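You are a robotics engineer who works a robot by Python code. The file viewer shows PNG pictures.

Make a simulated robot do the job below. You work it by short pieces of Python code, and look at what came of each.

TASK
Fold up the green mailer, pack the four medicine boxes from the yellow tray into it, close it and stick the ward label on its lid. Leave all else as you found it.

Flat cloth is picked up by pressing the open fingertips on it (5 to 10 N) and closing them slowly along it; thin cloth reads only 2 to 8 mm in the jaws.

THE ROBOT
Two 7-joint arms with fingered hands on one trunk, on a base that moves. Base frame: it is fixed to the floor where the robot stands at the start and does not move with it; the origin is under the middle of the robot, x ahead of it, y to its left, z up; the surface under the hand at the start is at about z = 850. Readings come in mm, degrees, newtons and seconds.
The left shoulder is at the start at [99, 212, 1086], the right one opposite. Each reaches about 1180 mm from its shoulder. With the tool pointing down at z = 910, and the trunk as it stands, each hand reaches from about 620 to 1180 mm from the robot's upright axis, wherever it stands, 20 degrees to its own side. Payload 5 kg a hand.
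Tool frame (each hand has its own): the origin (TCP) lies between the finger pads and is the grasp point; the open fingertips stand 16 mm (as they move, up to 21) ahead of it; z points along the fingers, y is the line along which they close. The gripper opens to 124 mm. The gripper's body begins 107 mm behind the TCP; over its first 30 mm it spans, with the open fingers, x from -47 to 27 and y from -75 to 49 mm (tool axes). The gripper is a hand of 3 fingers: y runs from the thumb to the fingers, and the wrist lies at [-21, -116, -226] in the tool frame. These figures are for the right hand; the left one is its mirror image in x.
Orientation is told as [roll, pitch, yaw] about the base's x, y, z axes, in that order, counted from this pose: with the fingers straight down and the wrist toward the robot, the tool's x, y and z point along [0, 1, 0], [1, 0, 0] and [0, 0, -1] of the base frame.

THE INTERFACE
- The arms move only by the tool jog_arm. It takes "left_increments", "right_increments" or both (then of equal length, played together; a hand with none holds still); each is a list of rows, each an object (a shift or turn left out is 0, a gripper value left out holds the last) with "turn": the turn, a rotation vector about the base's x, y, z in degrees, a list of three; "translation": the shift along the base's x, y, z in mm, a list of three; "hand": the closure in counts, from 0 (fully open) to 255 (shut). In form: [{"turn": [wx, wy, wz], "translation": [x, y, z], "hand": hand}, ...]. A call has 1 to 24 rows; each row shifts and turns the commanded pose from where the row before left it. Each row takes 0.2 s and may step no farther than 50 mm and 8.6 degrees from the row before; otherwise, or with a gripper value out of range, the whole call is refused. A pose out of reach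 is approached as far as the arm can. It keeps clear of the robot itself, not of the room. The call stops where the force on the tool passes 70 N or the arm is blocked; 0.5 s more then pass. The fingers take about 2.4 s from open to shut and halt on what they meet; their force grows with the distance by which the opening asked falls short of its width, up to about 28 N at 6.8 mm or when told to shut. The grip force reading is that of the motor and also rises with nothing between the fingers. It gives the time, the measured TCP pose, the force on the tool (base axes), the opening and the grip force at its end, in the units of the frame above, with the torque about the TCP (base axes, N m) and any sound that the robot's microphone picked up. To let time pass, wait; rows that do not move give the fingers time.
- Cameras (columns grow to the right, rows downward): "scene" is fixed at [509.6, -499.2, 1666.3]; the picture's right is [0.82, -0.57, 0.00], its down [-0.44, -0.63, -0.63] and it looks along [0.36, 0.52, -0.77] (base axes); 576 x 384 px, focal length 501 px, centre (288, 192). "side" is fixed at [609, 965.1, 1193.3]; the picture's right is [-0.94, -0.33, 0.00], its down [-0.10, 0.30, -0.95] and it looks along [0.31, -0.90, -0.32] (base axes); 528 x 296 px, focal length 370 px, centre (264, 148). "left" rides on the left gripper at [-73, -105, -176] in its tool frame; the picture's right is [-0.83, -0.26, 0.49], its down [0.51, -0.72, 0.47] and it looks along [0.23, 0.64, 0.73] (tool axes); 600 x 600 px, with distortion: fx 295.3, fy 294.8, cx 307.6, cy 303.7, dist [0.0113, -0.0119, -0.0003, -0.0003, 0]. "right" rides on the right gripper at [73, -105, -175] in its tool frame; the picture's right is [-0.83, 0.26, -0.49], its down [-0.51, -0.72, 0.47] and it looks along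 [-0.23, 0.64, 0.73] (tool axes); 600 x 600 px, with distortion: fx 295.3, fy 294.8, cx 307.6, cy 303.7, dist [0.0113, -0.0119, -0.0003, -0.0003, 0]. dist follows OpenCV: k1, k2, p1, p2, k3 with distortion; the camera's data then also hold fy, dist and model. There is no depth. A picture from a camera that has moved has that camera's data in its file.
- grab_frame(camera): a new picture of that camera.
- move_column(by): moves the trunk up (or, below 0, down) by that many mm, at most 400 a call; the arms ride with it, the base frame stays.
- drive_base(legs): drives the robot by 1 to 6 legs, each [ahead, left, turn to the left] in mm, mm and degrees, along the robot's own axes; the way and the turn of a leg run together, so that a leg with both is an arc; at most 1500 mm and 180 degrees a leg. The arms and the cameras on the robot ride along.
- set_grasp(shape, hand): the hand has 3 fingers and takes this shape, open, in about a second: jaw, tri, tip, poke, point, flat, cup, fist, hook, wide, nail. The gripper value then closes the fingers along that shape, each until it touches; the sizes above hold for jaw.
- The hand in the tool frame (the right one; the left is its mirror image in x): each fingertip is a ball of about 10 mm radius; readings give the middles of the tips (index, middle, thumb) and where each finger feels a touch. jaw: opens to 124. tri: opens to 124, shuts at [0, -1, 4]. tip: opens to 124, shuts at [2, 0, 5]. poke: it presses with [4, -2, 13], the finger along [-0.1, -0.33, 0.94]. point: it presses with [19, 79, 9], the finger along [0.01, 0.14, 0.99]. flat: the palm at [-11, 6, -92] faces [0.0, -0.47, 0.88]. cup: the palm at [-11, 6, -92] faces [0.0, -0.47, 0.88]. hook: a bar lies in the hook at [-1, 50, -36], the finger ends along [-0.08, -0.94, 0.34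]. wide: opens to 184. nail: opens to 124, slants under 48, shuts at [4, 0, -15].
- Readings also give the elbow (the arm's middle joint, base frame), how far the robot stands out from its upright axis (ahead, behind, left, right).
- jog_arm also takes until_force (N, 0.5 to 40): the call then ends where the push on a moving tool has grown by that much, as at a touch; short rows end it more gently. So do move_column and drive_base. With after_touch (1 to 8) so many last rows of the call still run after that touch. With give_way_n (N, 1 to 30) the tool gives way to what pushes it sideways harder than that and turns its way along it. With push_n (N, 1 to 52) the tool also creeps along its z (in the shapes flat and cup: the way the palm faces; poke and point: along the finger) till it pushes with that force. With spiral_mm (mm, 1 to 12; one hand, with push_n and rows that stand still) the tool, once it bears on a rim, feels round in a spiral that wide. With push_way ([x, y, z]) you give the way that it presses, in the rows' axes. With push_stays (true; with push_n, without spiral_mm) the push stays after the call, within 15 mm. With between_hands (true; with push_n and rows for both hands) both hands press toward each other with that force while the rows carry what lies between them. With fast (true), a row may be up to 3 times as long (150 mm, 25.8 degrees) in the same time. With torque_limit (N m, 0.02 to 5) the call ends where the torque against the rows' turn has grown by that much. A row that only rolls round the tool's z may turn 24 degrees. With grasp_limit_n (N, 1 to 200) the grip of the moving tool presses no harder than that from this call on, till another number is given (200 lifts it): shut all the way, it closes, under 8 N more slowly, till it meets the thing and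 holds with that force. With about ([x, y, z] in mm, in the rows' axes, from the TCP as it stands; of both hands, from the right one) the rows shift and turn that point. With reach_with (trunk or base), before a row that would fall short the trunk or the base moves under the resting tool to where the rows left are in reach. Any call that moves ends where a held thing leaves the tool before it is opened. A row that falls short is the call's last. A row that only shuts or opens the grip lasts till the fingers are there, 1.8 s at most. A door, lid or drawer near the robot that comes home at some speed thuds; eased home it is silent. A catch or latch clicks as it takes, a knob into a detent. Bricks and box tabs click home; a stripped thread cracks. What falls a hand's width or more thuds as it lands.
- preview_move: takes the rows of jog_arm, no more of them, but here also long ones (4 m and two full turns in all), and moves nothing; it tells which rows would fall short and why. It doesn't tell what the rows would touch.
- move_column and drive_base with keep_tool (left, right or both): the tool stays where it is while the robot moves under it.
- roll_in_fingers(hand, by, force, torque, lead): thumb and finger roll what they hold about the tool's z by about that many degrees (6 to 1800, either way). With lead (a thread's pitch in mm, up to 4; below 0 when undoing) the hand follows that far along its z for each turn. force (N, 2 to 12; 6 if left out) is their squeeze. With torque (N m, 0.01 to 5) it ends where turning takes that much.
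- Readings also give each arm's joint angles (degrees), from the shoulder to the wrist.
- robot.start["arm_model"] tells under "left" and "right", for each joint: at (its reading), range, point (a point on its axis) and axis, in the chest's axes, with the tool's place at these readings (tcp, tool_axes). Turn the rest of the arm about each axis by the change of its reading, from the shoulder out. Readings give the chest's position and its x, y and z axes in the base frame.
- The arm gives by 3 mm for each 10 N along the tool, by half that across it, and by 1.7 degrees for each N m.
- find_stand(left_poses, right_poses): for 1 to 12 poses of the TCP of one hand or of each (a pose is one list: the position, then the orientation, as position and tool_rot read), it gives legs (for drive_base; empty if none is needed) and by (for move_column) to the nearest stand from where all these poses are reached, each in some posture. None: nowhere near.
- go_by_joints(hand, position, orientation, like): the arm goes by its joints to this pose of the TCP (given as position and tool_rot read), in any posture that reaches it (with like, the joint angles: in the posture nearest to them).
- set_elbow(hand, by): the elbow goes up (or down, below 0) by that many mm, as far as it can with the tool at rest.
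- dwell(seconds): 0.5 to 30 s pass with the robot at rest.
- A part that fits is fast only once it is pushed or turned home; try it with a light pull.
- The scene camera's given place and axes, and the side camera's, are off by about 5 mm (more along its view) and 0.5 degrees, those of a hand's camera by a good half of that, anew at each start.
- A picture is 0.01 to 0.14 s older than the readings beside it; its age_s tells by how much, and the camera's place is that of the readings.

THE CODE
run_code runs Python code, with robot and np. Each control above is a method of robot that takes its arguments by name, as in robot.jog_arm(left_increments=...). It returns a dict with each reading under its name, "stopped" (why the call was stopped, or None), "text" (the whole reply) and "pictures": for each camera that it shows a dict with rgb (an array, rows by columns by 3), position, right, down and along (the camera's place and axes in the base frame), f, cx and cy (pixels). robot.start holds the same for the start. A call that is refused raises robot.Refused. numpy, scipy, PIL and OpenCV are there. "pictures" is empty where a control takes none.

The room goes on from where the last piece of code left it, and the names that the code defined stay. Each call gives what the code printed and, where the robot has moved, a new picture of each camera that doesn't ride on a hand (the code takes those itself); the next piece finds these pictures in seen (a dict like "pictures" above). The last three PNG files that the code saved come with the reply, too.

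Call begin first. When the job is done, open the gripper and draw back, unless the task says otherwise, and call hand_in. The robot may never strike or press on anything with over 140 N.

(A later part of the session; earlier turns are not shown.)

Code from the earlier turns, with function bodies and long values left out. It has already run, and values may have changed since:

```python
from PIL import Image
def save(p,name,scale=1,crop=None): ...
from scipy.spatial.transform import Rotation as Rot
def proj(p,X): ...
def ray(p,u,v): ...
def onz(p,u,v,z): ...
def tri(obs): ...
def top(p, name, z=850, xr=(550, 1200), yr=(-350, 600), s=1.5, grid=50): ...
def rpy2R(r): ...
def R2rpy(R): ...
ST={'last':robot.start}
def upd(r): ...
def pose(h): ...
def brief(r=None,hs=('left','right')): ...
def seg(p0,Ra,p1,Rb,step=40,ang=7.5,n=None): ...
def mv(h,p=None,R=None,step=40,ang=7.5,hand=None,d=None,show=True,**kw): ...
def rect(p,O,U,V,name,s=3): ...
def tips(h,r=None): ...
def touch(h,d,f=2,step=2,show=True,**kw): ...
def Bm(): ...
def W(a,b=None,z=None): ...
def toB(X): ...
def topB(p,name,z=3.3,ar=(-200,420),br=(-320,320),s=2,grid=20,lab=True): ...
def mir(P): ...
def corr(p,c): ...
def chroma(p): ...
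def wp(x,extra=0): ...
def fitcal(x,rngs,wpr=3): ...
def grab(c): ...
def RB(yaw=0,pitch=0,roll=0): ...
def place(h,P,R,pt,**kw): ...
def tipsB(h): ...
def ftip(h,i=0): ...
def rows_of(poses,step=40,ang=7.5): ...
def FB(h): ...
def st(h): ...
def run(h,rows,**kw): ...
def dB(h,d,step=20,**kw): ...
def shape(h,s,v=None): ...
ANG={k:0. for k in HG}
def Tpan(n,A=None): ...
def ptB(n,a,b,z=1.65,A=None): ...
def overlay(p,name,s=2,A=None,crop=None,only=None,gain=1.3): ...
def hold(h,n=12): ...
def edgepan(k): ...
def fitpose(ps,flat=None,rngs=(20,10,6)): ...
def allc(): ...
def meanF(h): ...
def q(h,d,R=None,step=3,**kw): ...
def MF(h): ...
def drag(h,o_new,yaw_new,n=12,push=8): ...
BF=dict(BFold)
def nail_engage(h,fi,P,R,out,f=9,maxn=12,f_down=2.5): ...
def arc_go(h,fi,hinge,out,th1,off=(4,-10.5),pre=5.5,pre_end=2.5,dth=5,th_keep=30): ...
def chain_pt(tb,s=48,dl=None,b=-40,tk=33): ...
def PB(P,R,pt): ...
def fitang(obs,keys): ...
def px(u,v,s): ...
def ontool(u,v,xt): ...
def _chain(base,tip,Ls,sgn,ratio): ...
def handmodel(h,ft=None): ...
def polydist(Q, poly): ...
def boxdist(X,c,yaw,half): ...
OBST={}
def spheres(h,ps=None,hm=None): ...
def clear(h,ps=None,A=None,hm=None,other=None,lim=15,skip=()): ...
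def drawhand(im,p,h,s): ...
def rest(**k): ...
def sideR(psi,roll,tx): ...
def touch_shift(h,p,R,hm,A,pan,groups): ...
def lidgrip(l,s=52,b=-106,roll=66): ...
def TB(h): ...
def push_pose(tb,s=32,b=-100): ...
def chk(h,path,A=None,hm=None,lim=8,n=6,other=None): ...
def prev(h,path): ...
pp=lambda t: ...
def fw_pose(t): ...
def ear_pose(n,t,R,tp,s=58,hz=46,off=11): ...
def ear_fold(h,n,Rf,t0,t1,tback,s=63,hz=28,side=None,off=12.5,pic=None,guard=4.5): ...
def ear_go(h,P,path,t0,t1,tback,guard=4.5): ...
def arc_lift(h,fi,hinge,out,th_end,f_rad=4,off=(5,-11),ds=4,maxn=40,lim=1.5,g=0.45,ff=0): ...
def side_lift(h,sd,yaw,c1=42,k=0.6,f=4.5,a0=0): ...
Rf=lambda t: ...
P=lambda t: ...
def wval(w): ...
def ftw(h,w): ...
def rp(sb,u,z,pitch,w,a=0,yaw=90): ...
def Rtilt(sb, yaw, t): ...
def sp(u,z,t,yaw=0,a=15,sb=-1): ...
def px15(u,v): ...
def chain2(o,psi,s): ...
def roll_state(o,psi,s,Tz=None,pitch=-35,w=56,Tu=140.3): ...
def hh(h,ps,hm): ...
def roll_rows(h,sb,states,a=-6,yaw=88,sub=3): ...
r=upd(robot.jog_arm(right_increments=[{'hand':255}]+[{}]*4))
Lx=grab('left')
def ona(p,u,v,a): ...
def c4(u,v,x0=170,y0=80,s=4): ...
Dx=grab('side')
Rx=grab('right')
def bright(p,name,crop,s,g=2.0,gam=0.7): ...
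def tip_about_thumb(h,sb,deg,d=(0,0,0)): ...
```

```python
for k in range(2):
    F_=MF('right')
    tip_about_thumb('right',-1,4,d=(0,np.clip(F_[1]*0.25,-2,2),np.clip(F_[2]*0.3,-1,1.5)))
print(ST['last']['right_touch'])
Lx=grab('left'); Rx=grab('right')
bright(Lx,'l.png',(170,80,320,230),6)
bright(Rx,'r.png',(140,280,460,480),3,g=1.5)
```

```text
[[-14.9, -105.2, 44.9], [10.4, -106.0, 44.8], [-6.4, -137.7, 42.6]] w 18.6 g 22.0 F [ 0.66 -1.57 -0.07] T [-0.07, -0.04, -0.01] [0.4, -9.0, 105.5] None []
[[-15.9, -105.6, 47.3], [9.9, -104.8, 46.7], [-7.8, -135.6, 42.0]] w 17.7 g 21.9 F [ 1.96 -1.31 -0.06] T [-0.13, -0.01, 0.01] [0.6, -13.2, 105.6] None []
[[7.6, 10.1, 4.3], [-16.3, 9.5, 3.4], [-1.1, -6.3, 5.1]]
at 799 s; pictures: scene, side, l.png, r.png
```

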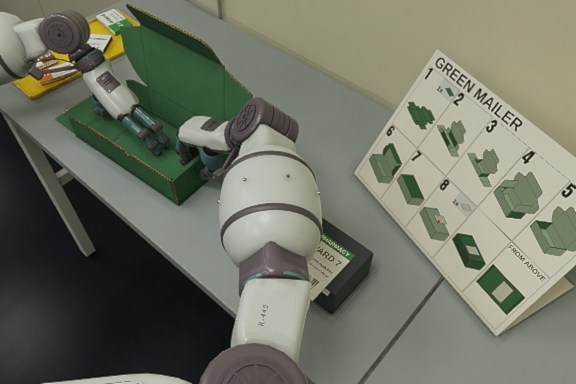

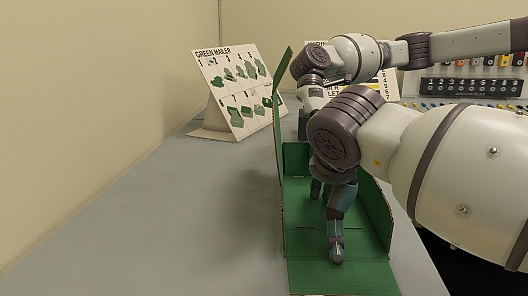

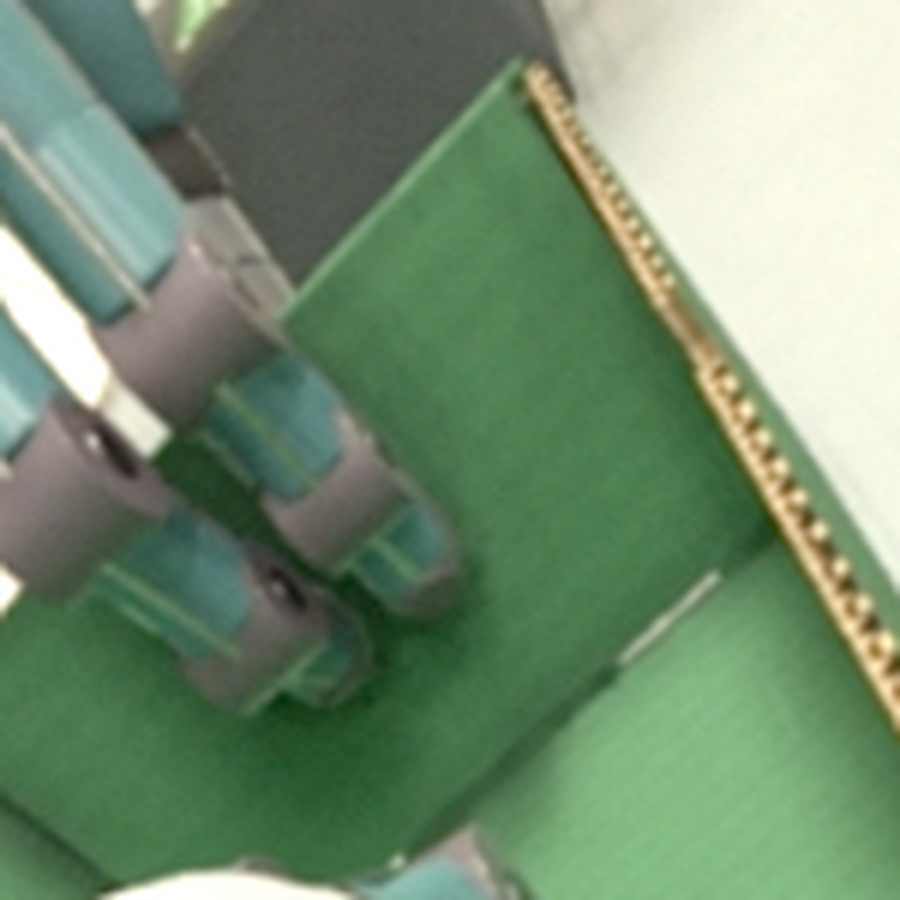

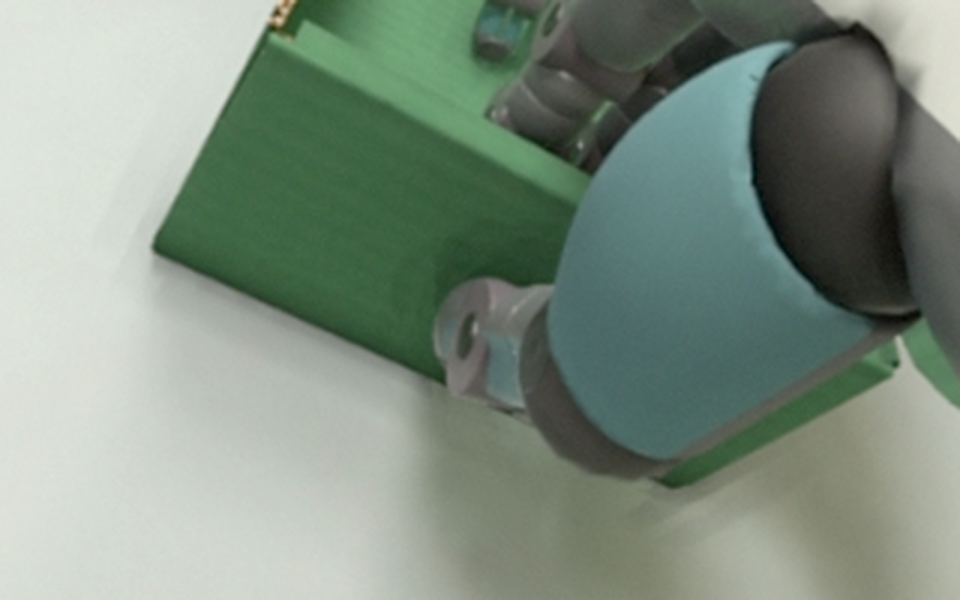

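```python
def tp_pose(sb,uT,zT,pitch,w,a=-7,yaw=88):
    return PB([a,sb*uT,zT],RB(-sb*yaw,pitch),[0,-(w/2+6.5),3.5])
cur=pose('right')
ps=tp_pose(-1,138,42,-5,36)
rows=seg(*cur,*ps,2,2)
n=len(rows)
for j,r_ in enumerate(rows): r_['hand']=wval(18+(36-18)*(j+1)/n)
run('right',rows+[{}]*2); st('right')
ps2=tp_pose(-1,138.5,22,8,44)
rows=seg(*pose('right'),*ps2,4,2.5)
for j,r_ in enumerate(rows): r_['hand']=wval(40 if j<2 else 44)
r=run('right',rows+[{}]*3,until_force=12); st('right'); print(MF('right'))
Lx=grab('left'); Rx=grab('right')
bright(Lx,'l.png',(170,80,320,230),6)
bright(Rx,'r.png',(140,280,460,480),3,g=1.5)
```

```text
R tips [[-14.6, -84.2, 44.8], [10.1, -84.3, 45.2], [-8.2, -140.8, 42.2]] F [-0.9 -0.9  0.1] w 36.6 g 0.1  ['left_touch: [-, [9.7, 107.3, -7.9], [-0.6, -104.2, -12.0]]']
R tips [[-12.9, -81.9, 14.0], [10.7, -82.5, 14.1], [-7.7, -144.1, 23.6]] F [-1.8 -0.7  2.6] w 42.5 g 0.0  ['left_touch: [-, [10.0, 106.8, -7.8], [-1.1, -104.4, -12.3]]', 'right_touch: [[13.6, 31.6, 16.5], -, -]']
[-0.99  0.31  3.04]
at 803 s; pictures: scene, side, l.png, r.png
```

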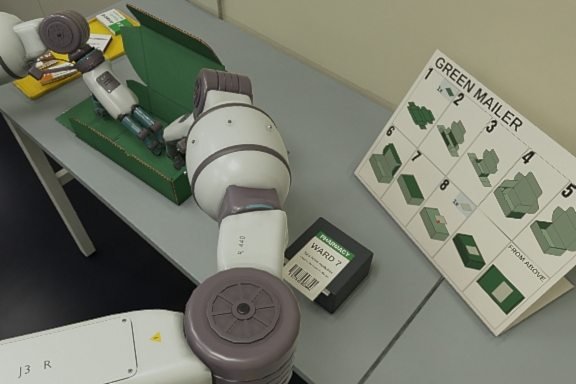

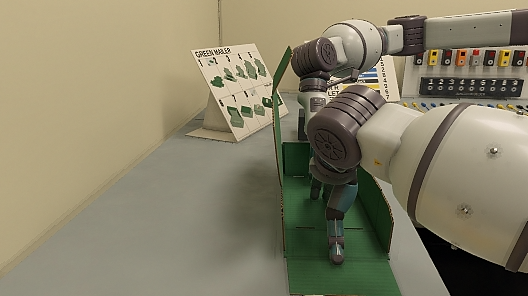

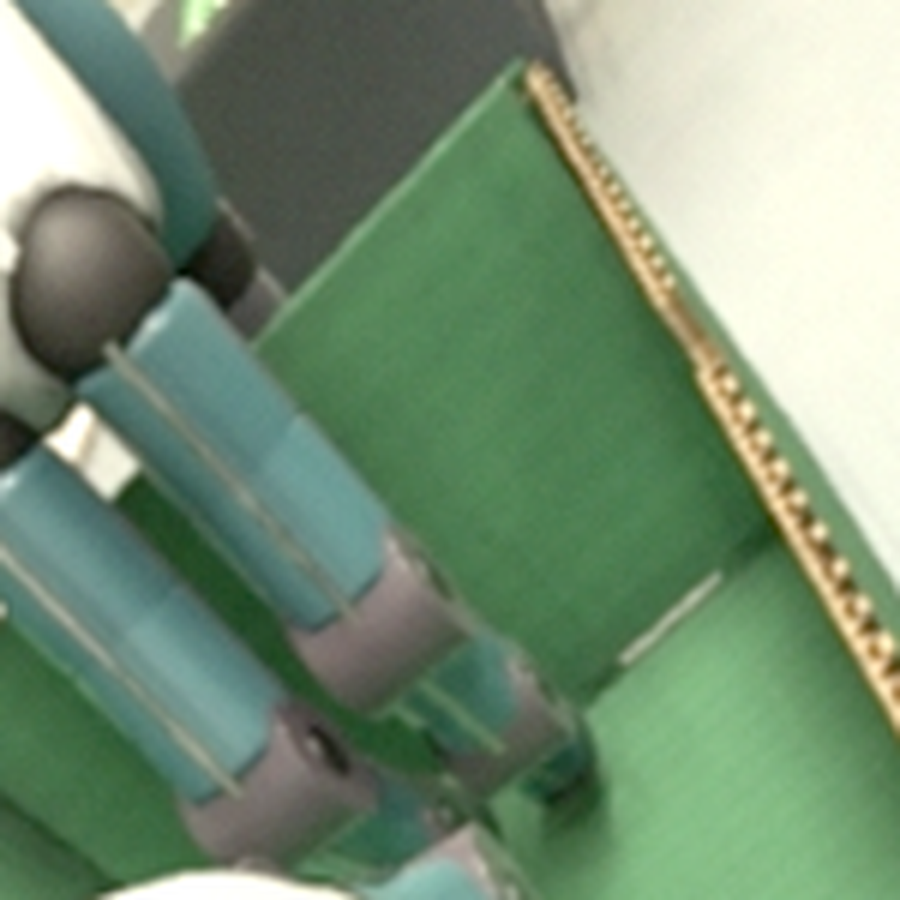

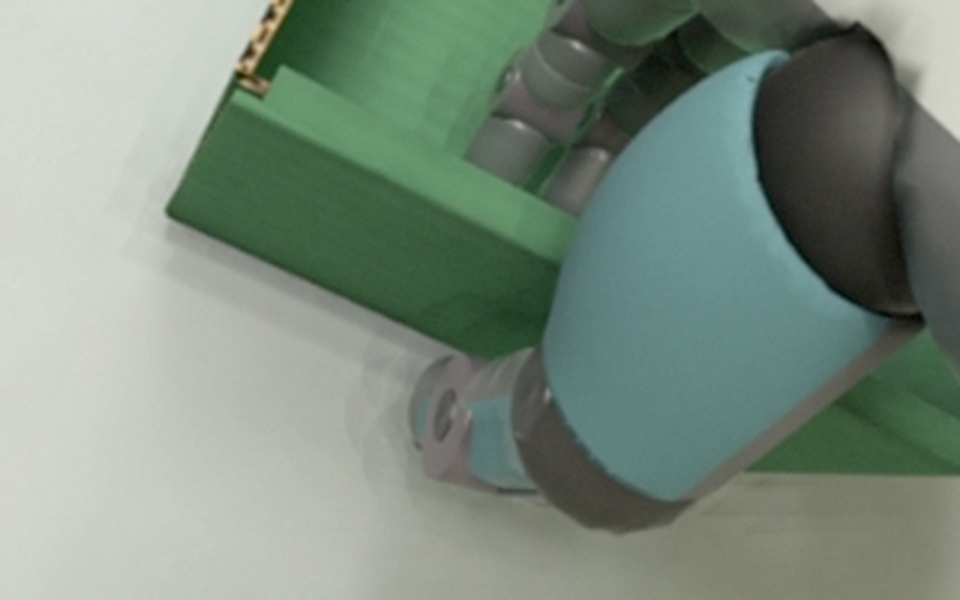

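```python
q('right',[0,-5,5]); st('right')
r=upd(robot.jog_arm(right_increments=[{'hand':wval(28)},{'hand':wval(20)},{'hand':255}]+[{}]*4)); st('right'); print(MF('right'),[x for x in r['text'].split('\n') if 'sound' in x or 'click' in x])
for k in range(3):
    if ST['last']['right_width']<12.5: break
    F_=MF('right')
    tip_about_thumb('right',-1,3,d=(0,np.clip(F_[1]*0.25,-3,2),np.clip(F_[2]*0.3,-1,1.5)))
Lx=grab('left'); Rx=grab('right')
bright(Lx,'l.png',(170,80,320,230),6)
bright(Rx,'r.png',(140,280,460,480),3,g=1.5)
```

```text
R tips [[-12.1, -85.2, 16.5], [12.0, -87.6, 16.3], [-6.4, -149.2, 25.8]] F [-0.1 -0.2 -0.1] w 42.7 g 0.0  ['left_touch: [-, [10.0, 106.1, -8.1], [-0.8, -104.4, -11.9]]']
R tips [[-12.1, -106.1, 21.8], [9.6, -104.3, 22.1], [-6.0, -135.6, 27.1]] F [-1.4 -6.4 -0.7] w 19.3 g 22.8  ['left_touch: [-, [10.3, 106.0, -8.0], [-2.4, -102.7, -11.6]]', 'right_touch: [[7.0, 7.8, 5.5], [-16.1, 9.0, 4.8], [1.5, -8.2, 1.0]]']
[-0.08 -2.77  0.01] []
[[-12.4, -109.0, 21.2], [11.6, -108.0, 20.7], [-6.7, -134.3, 23.9]] w 15.2 g 22.2 F [-0.76 -8.41  0.43] T [-0.01, 0.01, 0.0] [0.0, 5.2, 105.2] None []
[[-13.2, -110.8, 24.8], [10.1, -111.1, 23.5], [-6.3, -135.1, 26.3]] w 11.0 g 21.9 F [-0.06 -6.81  1.47] T [-0.03, 0.0, -0.02] [0.2, 2.1, 105.1] None []
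at 809 s; pictures: scene, side, l.png, r.png
```

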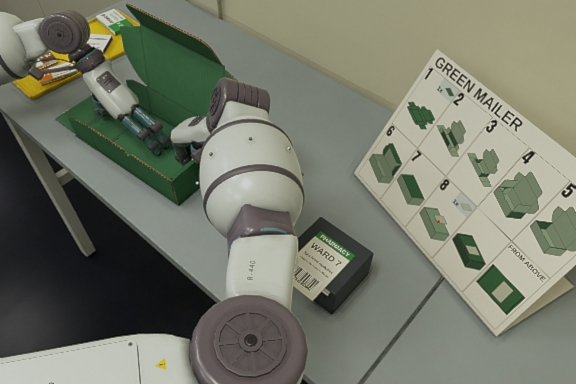

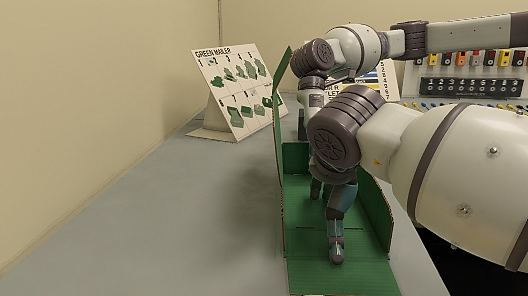

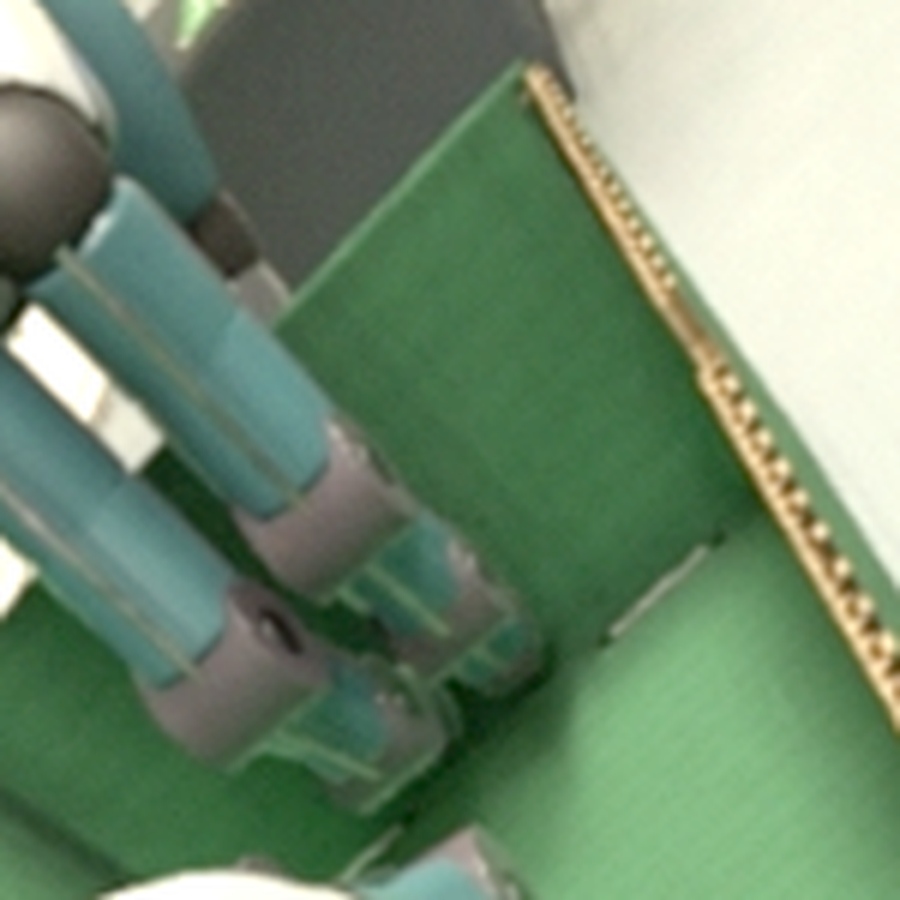

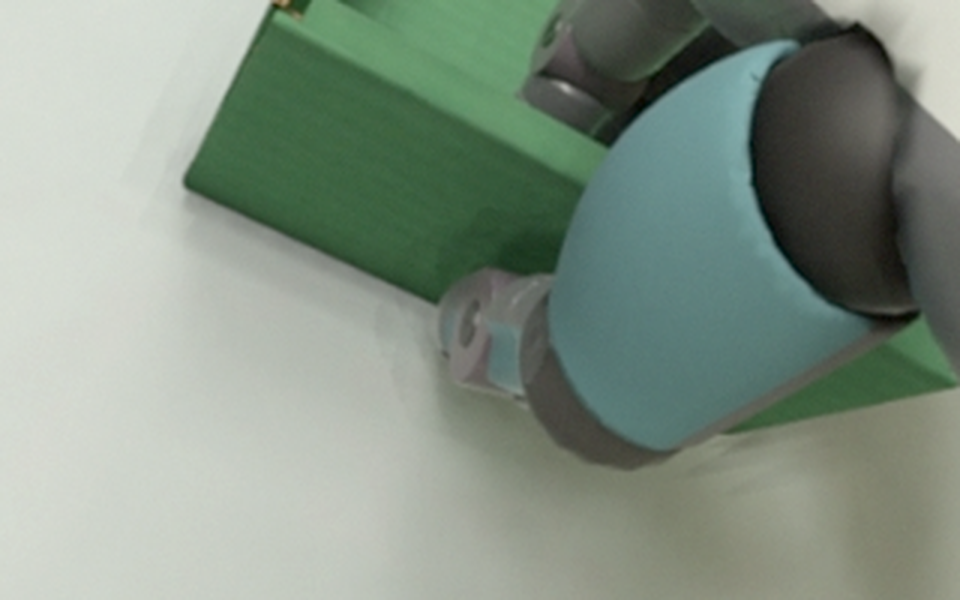

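```python
print([x for x in ST['last']['text'].split('\n') if not x.startswith(('left_','right_'))])
for k in range(3):
    F_=MF('right')
    r=tip_about_thumb('right',-1,-4,d=(0,np.clip(F_[1]*0.25,-3,2),0))
    print([x for x in r['text'].split('\n') if not x.startswith(('left','right','chest','clock','trunk','robot','stands'))])
Lx=grab('left'); Rx=grab('right')
bright(Lx,'l.png',(170,80,320,230),6)
bright(Rx,'r.png',(140,260,460,460),3,g=1.5)
```

```text
['clock: 808.9', "right joints allow a turn about the tool's z of: [190.0, -140.0]", 'trunk travel left (down, up): [-395.0, 168.0]', 'robot x, y, heading: [18.7, 39.4, 15.1]', 'stands out: [837.0, 274.0, 626.0, 580.0]', 'chest position: [74.7, 53.9, 1210.3]', 'chest axes: [[0.8389, 0.2193, -0.4981], [-0.2524, 0.9676, 0.0009], [0.4822, 0.1249, 0.8671]]']
[[-13.1, -111.1, 24.0], [10.2, -111.4, 22.7], [-6.2, -135.2, 27.1]] w 11.0 g 22.4 F [-0.53 -3.75  1.09] T [0.07, 0.03, 0.01] [0.0, 5.8, 105.2] None []
[]
[[-13.0, -111.1, 23.2], [10.3, -111.5, 21.9], [-7.4, -135.8, 28.3]] w 11.2 g 21.5 F [-1.24 -1.88  1.11] T [0.1, 0.05, 0.05] [-0.2, 9.8, 105.2] None []
[]
[[-12.8, -110.1, 22.6], [9.9, -110.1, 22.3], [-7.2, -134.4, 29.6]] w 12.4 g 22.3 F [-0.72 -0.38  2.5 ] T [0.13, 0.07, -0.01] [-0.4, 13.9, 105.1] None []
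[]
at 813 s; pictures: scene, side, l.png, r.png
```

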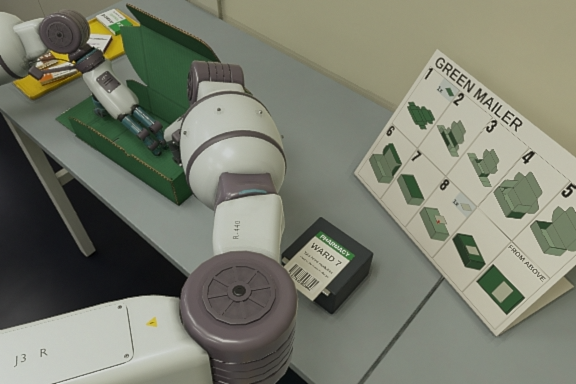

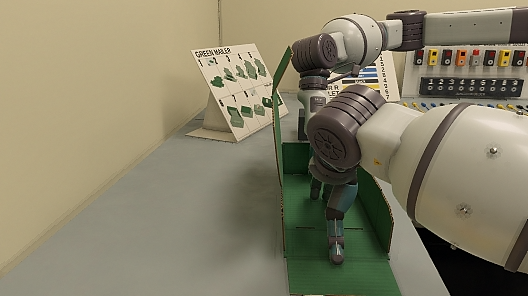

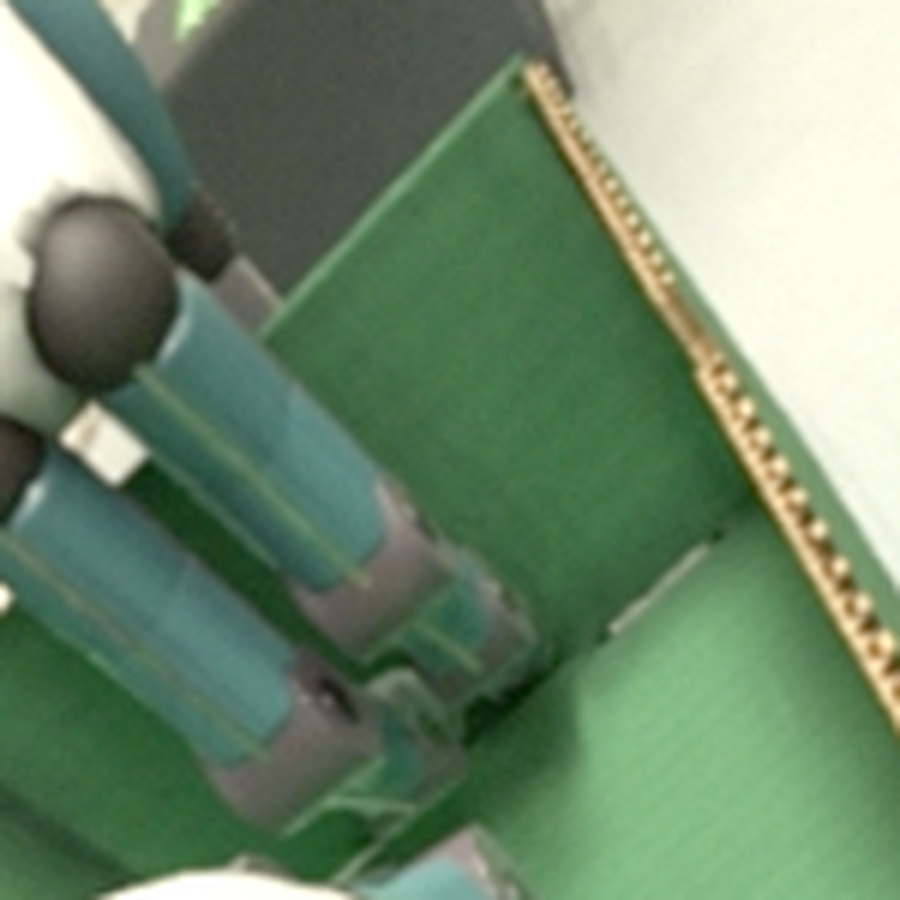

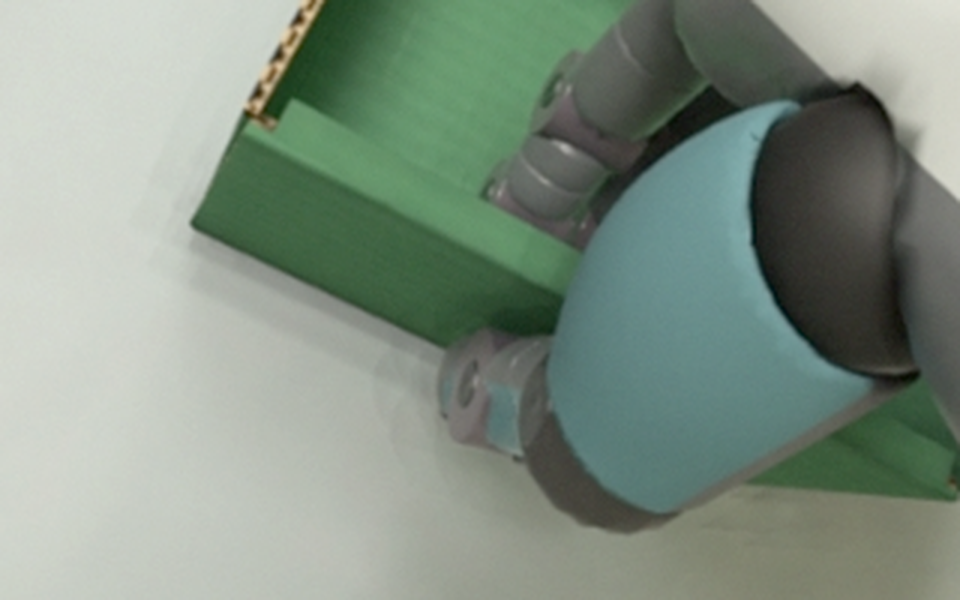

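```python
LOG=[]
def noise(r): 
    return [x for x in r['text'].split('\n') if not x.startswith(('left_','right_','right j','left j','chest','clock','trunk','robot','stands'))]
r=upd(robot.jog_arm(right_increments=[{'hand':wval(18)},{'hand':wval(26)},{'hand':wval(36)}]+[{}]*2)); print(noise(r)); st('right')
r=mv('right',*tp_pose(-1,142,112,0,36),step=15); print(noise(r)); st('right')
Lx=grab('left'); Rx=grab('right'); Dx=grab('side')
bright(Lx,'l.png',(160,80,320,240),6)
bright(Rx,'r.png',(140,260,460,460),3,g=1.5)
bright(Dx,'d.png',(270,120,370,200),9,g=1.5)
```

```text
['heard: click, click']
R tips [[-12.9, -94.7, 15.9], [10.6, -95.6, 16.6], [-6.5, -148.8, 30.7]] F [ 0.2 -0.1  0.3] w 33.6 g 0.0  ['left_touch: [-, [9.5, 107.1, -8.3], [-1.7, -103.5, -12.1]]', 'heard: click, click']
R p [758.2 155.6 963.9] rot [  0.2  -0.4 105.1] F [-0.2  0.6 -0.8] w 33.6 g 0.1 jaw
  t 817.1 stopped: None ["right joints allow a turn about the tool's z of: [200.0, -140.0]"]
[]
R tips [[-14.4, -90.9, 109.0], [9.1, -92.0, 109.3], [-8.2, -147.0, 109.7]] F [-0.   0.6 -0.8] w 33.6 g 0.1  ['left_touch: [-, [9.9, 106.8, -8.1], [-1.1, -102.7, -12.4]]']
at 817 s; pictures: scene, side, l.png, r.png, d.png
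```

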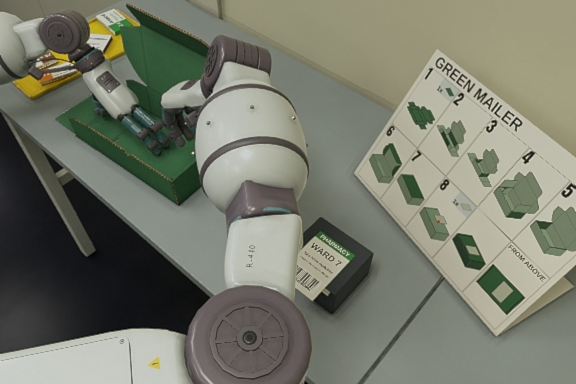

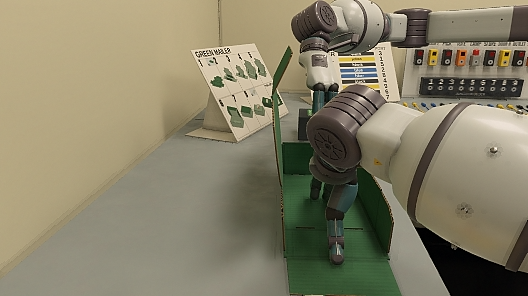

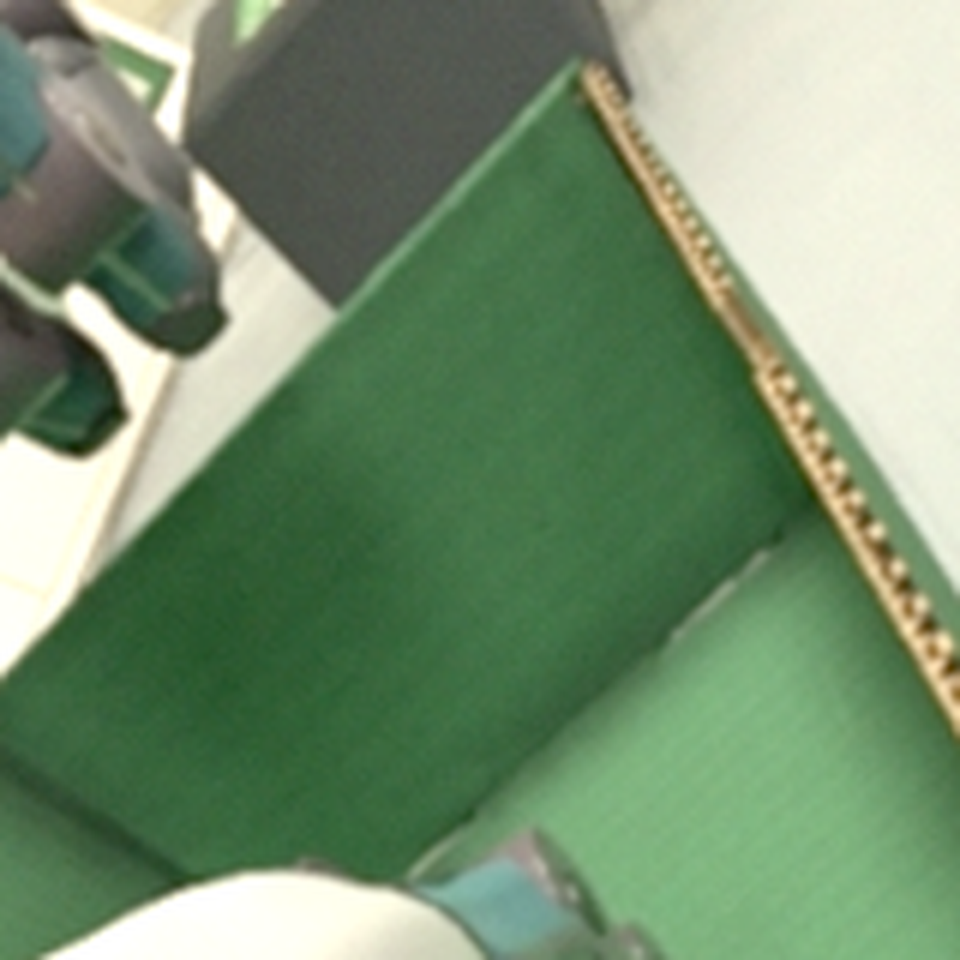

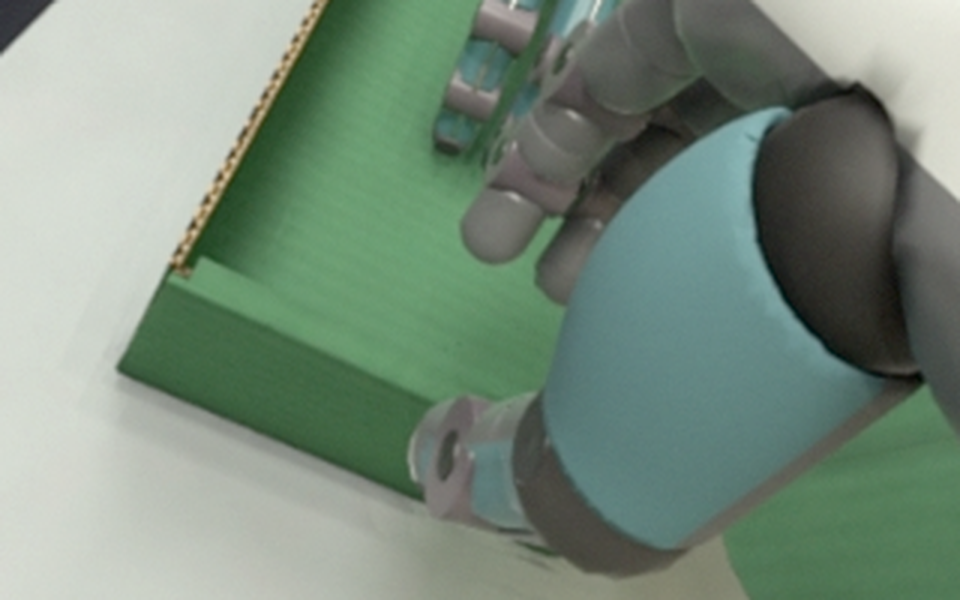

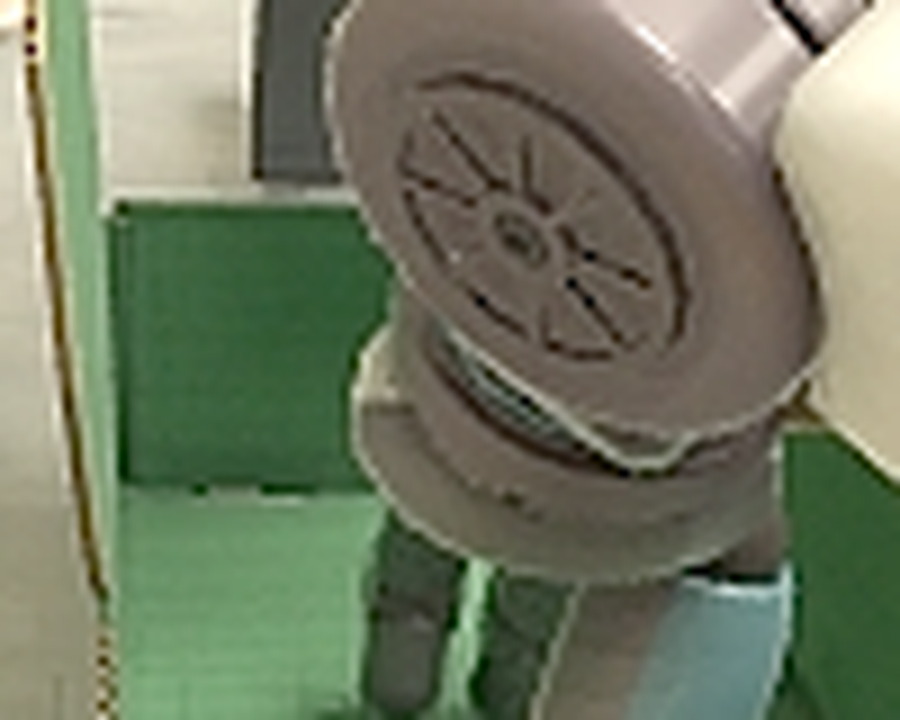

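```python
ANG.update(oR=90,sR=90,iR=90,eFR=90,eBR=90,front=90,back=89)
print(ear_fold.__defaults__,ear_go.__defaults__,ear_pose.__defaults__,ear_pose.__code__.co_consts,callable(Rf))
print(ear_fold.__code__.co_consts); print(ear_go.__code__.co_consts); print(OBST)
mv('right',*PB([-4,-124,45],RB(90,0),[0,0,3]),step=15,show=False)
r=upd(robot.jog_arm(right_increments=[{'hand':255}]+[{}]*2)); st('right')
mv('left',d=[0,0,25],step=8,show=False); mv('left',d=[0,0,110],step=25,show=False); st('left')
dB('right',[0,-55,0.5],step=6)
r=upd(robot.jog_arm(right_increments=[{'hand':wval(34)}]+[{}]*2)); print(noise(r))
mv('right',d=[0,0,70],step=20,show=False)
BF['o']=BF['o']+Bm()@np.array([0,-55,0])
fitpose(allc(),flat=['iL'])
print(BF)
Sx=grab('scene'); Lx=grab('left'); Rx=grab('right')
overlay(Sx,'s.png',2); overlay(Lx,'l.png',1.5); overlay(Rx,'r.png',1.5)
```

```text
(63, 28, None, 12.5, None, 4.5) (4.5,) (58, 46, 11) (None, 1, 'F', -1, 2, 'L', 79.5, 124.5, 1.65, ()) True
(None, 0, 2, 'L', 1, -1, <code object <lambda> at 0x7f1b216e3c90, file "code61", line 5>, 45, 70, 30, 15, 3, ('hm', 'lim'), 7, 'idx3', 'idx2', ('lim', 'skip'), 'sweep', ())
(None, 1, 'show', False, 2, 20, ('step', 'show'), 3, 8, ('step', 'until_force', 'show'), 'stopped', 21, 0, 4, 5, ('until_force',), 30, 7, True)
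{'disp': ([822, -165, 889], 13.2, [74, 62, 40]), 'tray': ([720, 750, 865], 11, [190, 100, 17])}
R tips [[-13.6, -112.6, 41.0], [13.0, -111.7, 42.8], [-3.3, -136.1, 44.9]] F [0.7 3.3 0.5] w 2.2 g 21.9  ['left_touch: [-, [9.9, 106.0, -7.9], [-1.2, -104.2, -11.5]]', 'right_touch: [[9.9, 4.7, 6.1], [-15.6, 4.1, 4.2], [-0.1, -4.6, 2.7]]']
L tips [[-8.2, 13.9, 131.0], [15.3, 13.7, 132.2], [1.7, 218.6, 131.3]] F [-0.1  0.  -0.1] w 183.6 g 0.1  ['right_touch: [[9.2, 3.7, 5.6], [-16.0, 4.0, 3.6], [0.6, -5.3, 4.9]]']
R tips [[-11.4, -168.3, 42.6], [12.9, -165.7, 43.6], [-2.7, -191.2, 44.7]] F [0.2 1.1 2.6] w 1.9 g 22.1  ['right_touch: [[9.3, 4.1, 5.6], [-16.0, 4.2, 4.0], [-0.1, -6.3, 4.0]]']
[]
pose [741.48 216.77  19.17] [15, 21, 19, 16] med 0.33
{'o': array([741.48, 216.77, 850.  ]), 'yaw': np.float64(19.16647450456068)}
at 830 s; pictures: scene, side, s.png, l.png, r.png
```

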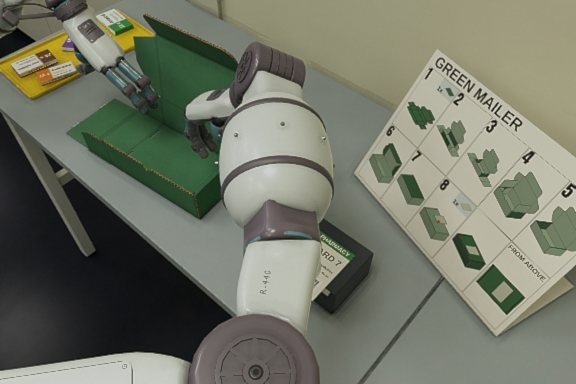

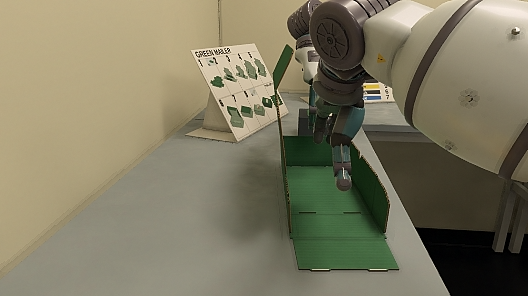

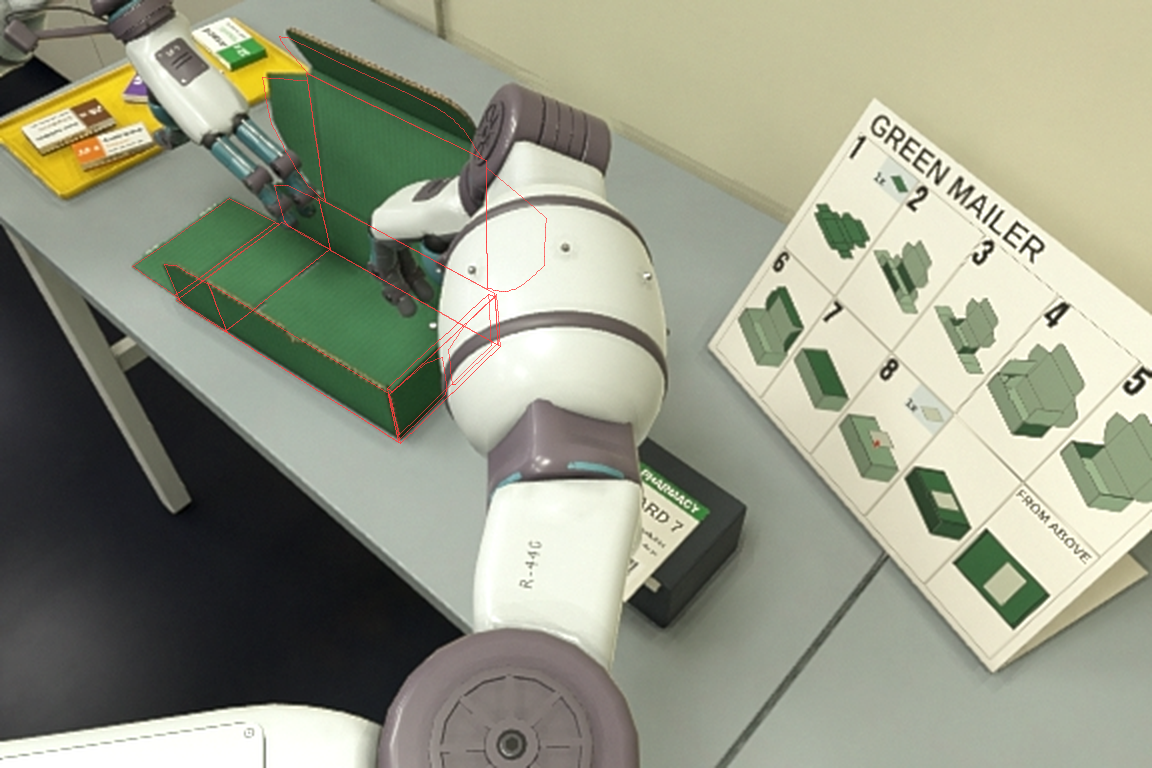

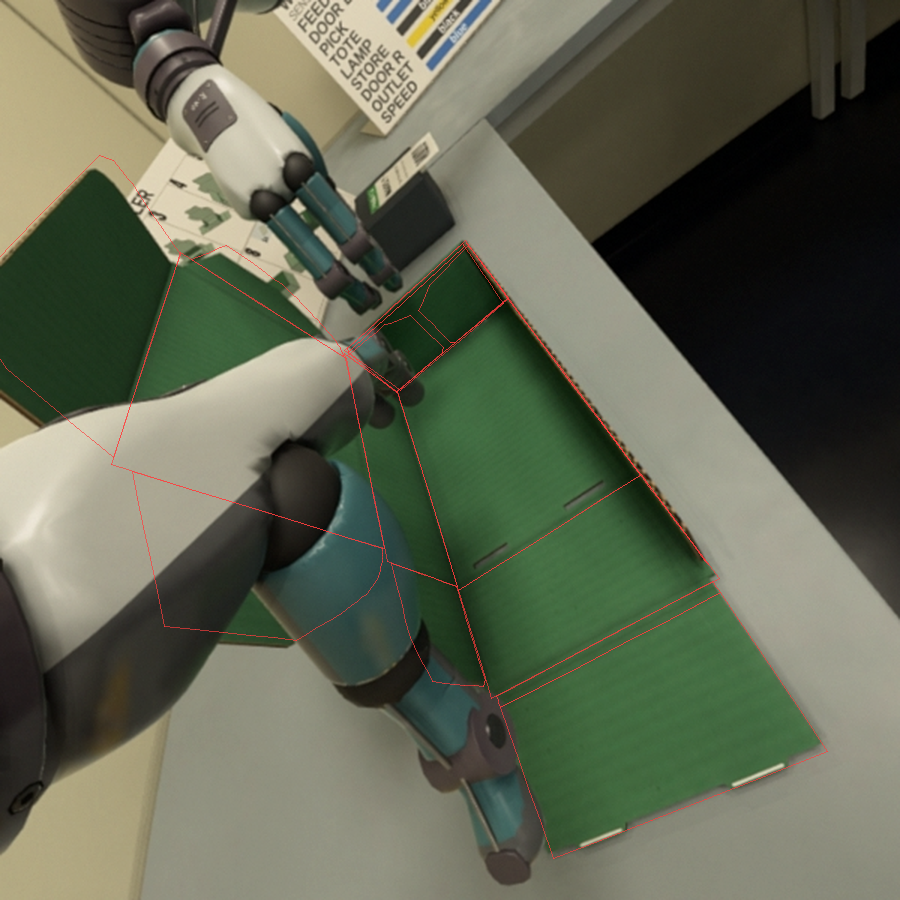

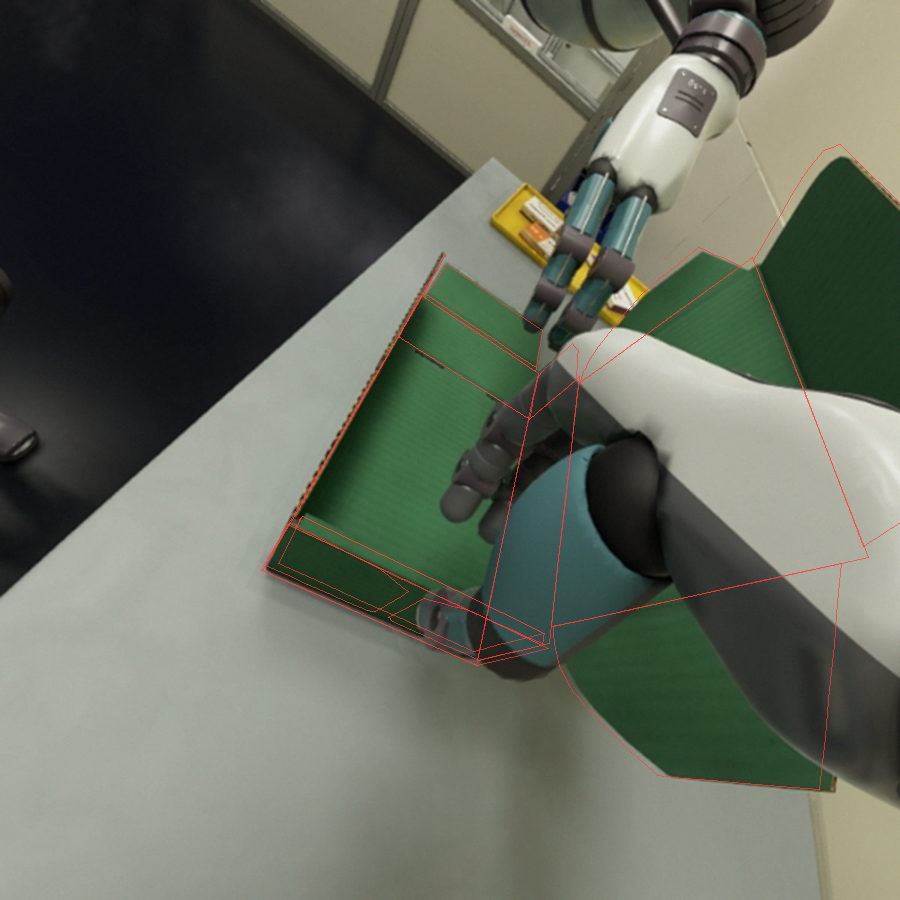

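```python
ANG.update(front=89,back=87.5)
shape('right','jaw',wval(84)); st('right')
Rh=RB(87,-0.6,0)
ft=np.array(ST['last']['right_fingertips']); cen=(ft[0]+ft[1])/4+ft[2]/2
path=[pose('right'),PB([-12,-50,110],Rh,cen),PB([-12,-50,24],Rh,cen)]
chk('right',path); 
for p_,R_ in path[1:]: mv('right',p_,R_,step=20,show=False)
dB('right',[0,0,-16],step=2,until_force=6)
hold('right',25)
mv('left',d=[0,0,30],show=False); shape('left','point'); st('left')
print([ (t,np.round(Bm().T@Rf(t),2).tolist()) for t in (0,130)])
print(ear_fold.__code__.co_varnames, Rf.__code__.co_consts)
```

```text
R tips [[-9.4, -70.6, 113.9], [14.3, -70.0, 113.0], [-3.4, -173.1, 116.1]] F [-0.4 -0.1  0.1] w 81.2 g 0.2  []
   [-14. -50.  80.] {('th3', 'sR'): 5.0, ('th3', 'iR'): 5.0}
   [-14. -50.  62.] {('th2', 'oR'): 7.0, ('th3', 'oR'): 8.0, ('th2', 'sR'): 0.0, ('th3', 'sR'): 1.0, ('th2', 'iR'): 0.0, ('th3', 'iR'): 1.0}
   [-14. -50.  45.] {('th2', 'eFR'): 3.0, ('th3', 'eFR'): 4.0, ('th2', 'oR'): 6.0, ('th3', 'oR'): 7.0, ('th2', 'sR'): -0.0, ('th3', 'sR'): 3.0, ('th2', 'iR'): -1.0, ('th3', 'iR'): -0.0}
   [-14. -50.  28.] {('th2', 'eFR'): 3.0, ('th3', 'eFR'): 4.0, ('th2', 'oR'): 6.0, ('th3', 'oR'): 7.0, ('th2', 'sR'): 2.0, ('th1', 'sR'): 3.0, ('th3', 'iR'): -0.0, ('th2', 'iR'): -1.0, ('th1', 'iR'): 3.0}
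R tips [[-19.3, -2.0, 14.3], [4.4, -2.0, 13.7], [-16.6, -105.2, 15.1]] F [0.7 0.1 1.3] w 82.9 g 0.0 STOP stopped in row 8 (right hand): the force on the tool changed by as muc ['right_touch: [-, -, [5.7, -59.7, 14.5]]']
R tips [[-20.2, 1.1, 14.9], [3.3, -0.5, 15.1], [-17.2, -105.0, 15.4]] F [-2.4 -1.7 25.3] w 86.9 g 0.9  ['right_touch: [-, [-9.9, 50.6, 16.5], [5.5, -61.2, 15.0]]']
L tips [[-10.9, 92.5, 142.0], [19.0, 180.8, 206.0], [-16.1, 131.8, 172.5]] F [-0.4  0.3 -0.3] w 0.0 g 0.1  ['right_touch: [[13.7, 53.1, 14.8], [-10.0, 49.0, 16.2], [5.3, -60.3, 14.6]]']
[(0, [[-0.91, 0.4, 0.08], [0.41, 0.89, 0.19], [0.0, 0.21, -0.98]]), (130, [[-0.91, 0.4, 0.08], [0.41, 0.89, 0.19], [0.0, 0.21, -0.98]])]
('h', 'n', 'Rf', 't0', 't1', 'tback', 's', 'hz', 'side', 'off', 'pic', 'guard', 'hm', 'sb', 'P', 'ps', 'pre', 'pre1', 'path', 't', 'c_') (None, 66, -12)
at 841 s; pictures: scene, side
```

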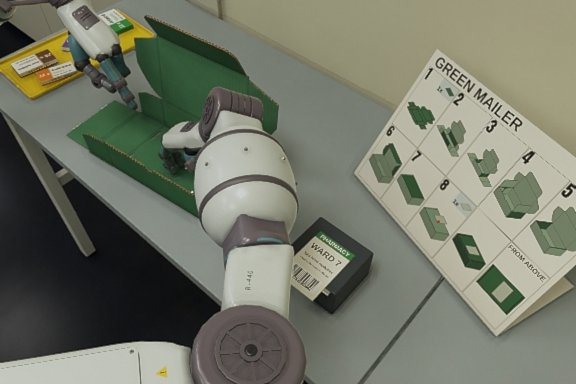

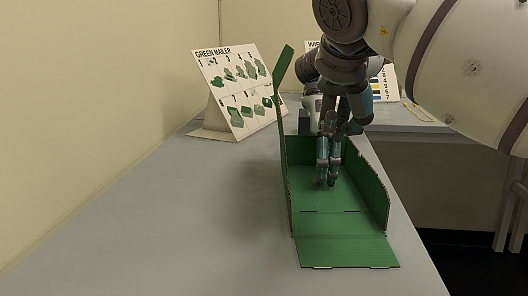

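```python
fitpose(allc(),flat=['iL'])
print('back ear'); PBk,pathBk=ear_fold('left','eBL',lambda t:RB(-(80-14*np.clip(t,0,130)/130),-14),-14,130,100)
print('front ear'); PFr,pathFr=ear_fold('left','eFL',lambda t:RB(-(80-14*np.clip(t,0,130)/130),-14),-14,130,100)
hmLP=handmodel('left'); tLP=ftip('left',0)
for P_ in (PBk,PFr):
    for t in (-14,0,45,90,130):
        p_,R_=P_(t); print(t,toB(p_+R_@tLP),hh('left',(p_,R_),hmLP))
for pa in (pathBk,pathFr): print([toB(p_+R_@tLP) for p_,R_ in pa])
```

```text
pose [744.4  212.96  20.25] [15, 20, 21, 6] med 0.12
back ear
every row is in reach
front ear
every row is in reach
-14 [108.07 182.6   28.43] (170, np.str_('idx2'), np.str_('mid1'))
0 [ 93.21 187.5   29.08] (166, np.str_('idx2'), np.str_('mid1'))
45 [ 45.2  177.89  34.78] (138, np.str_('idx2'), np.str_('mid1'))
90 [ 20.3  137.    44.27] (93, np.str_('idx2'), np.str_('mid1'))
130 [28.06 96.15 43.93] (55, np.str_('idx2'), np.str_('mid1'))
-14 [-107.35  182.6    29.17] (157, np.str_('idx2'), np.str_('idx1'))
0 [-92.49 187.5   29.43] (156, np.str_('idx2'), np.str_('idx1'))
45 [-44.35 177.89  33.87] (133, np.str_('idx2'), np.str_('idx1'))
90 [-19.21 137.    42.71] (91, np.str_('idx2'), np.str_('idx1'))
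130 [-26.97  96.15  42.57] (50, np.str_('idx2'), np.str_('idx1'))
[array([-10.61,  97.29, 141.97]), array([108.07, 227.6 ,  98.43]), array([108.07, 212.6 ,  43.43]), array([108.07, 182.6 ,  28.43])]
[array([-10.61,  97.29, 141.97]), array([-107.35,  227.6 ,   99.17]), array([-107.35,  212.6 ,   44.17]), array([-107.35,  182.6 ,   29.17])]
at 841 s; pictures: scene, side
```

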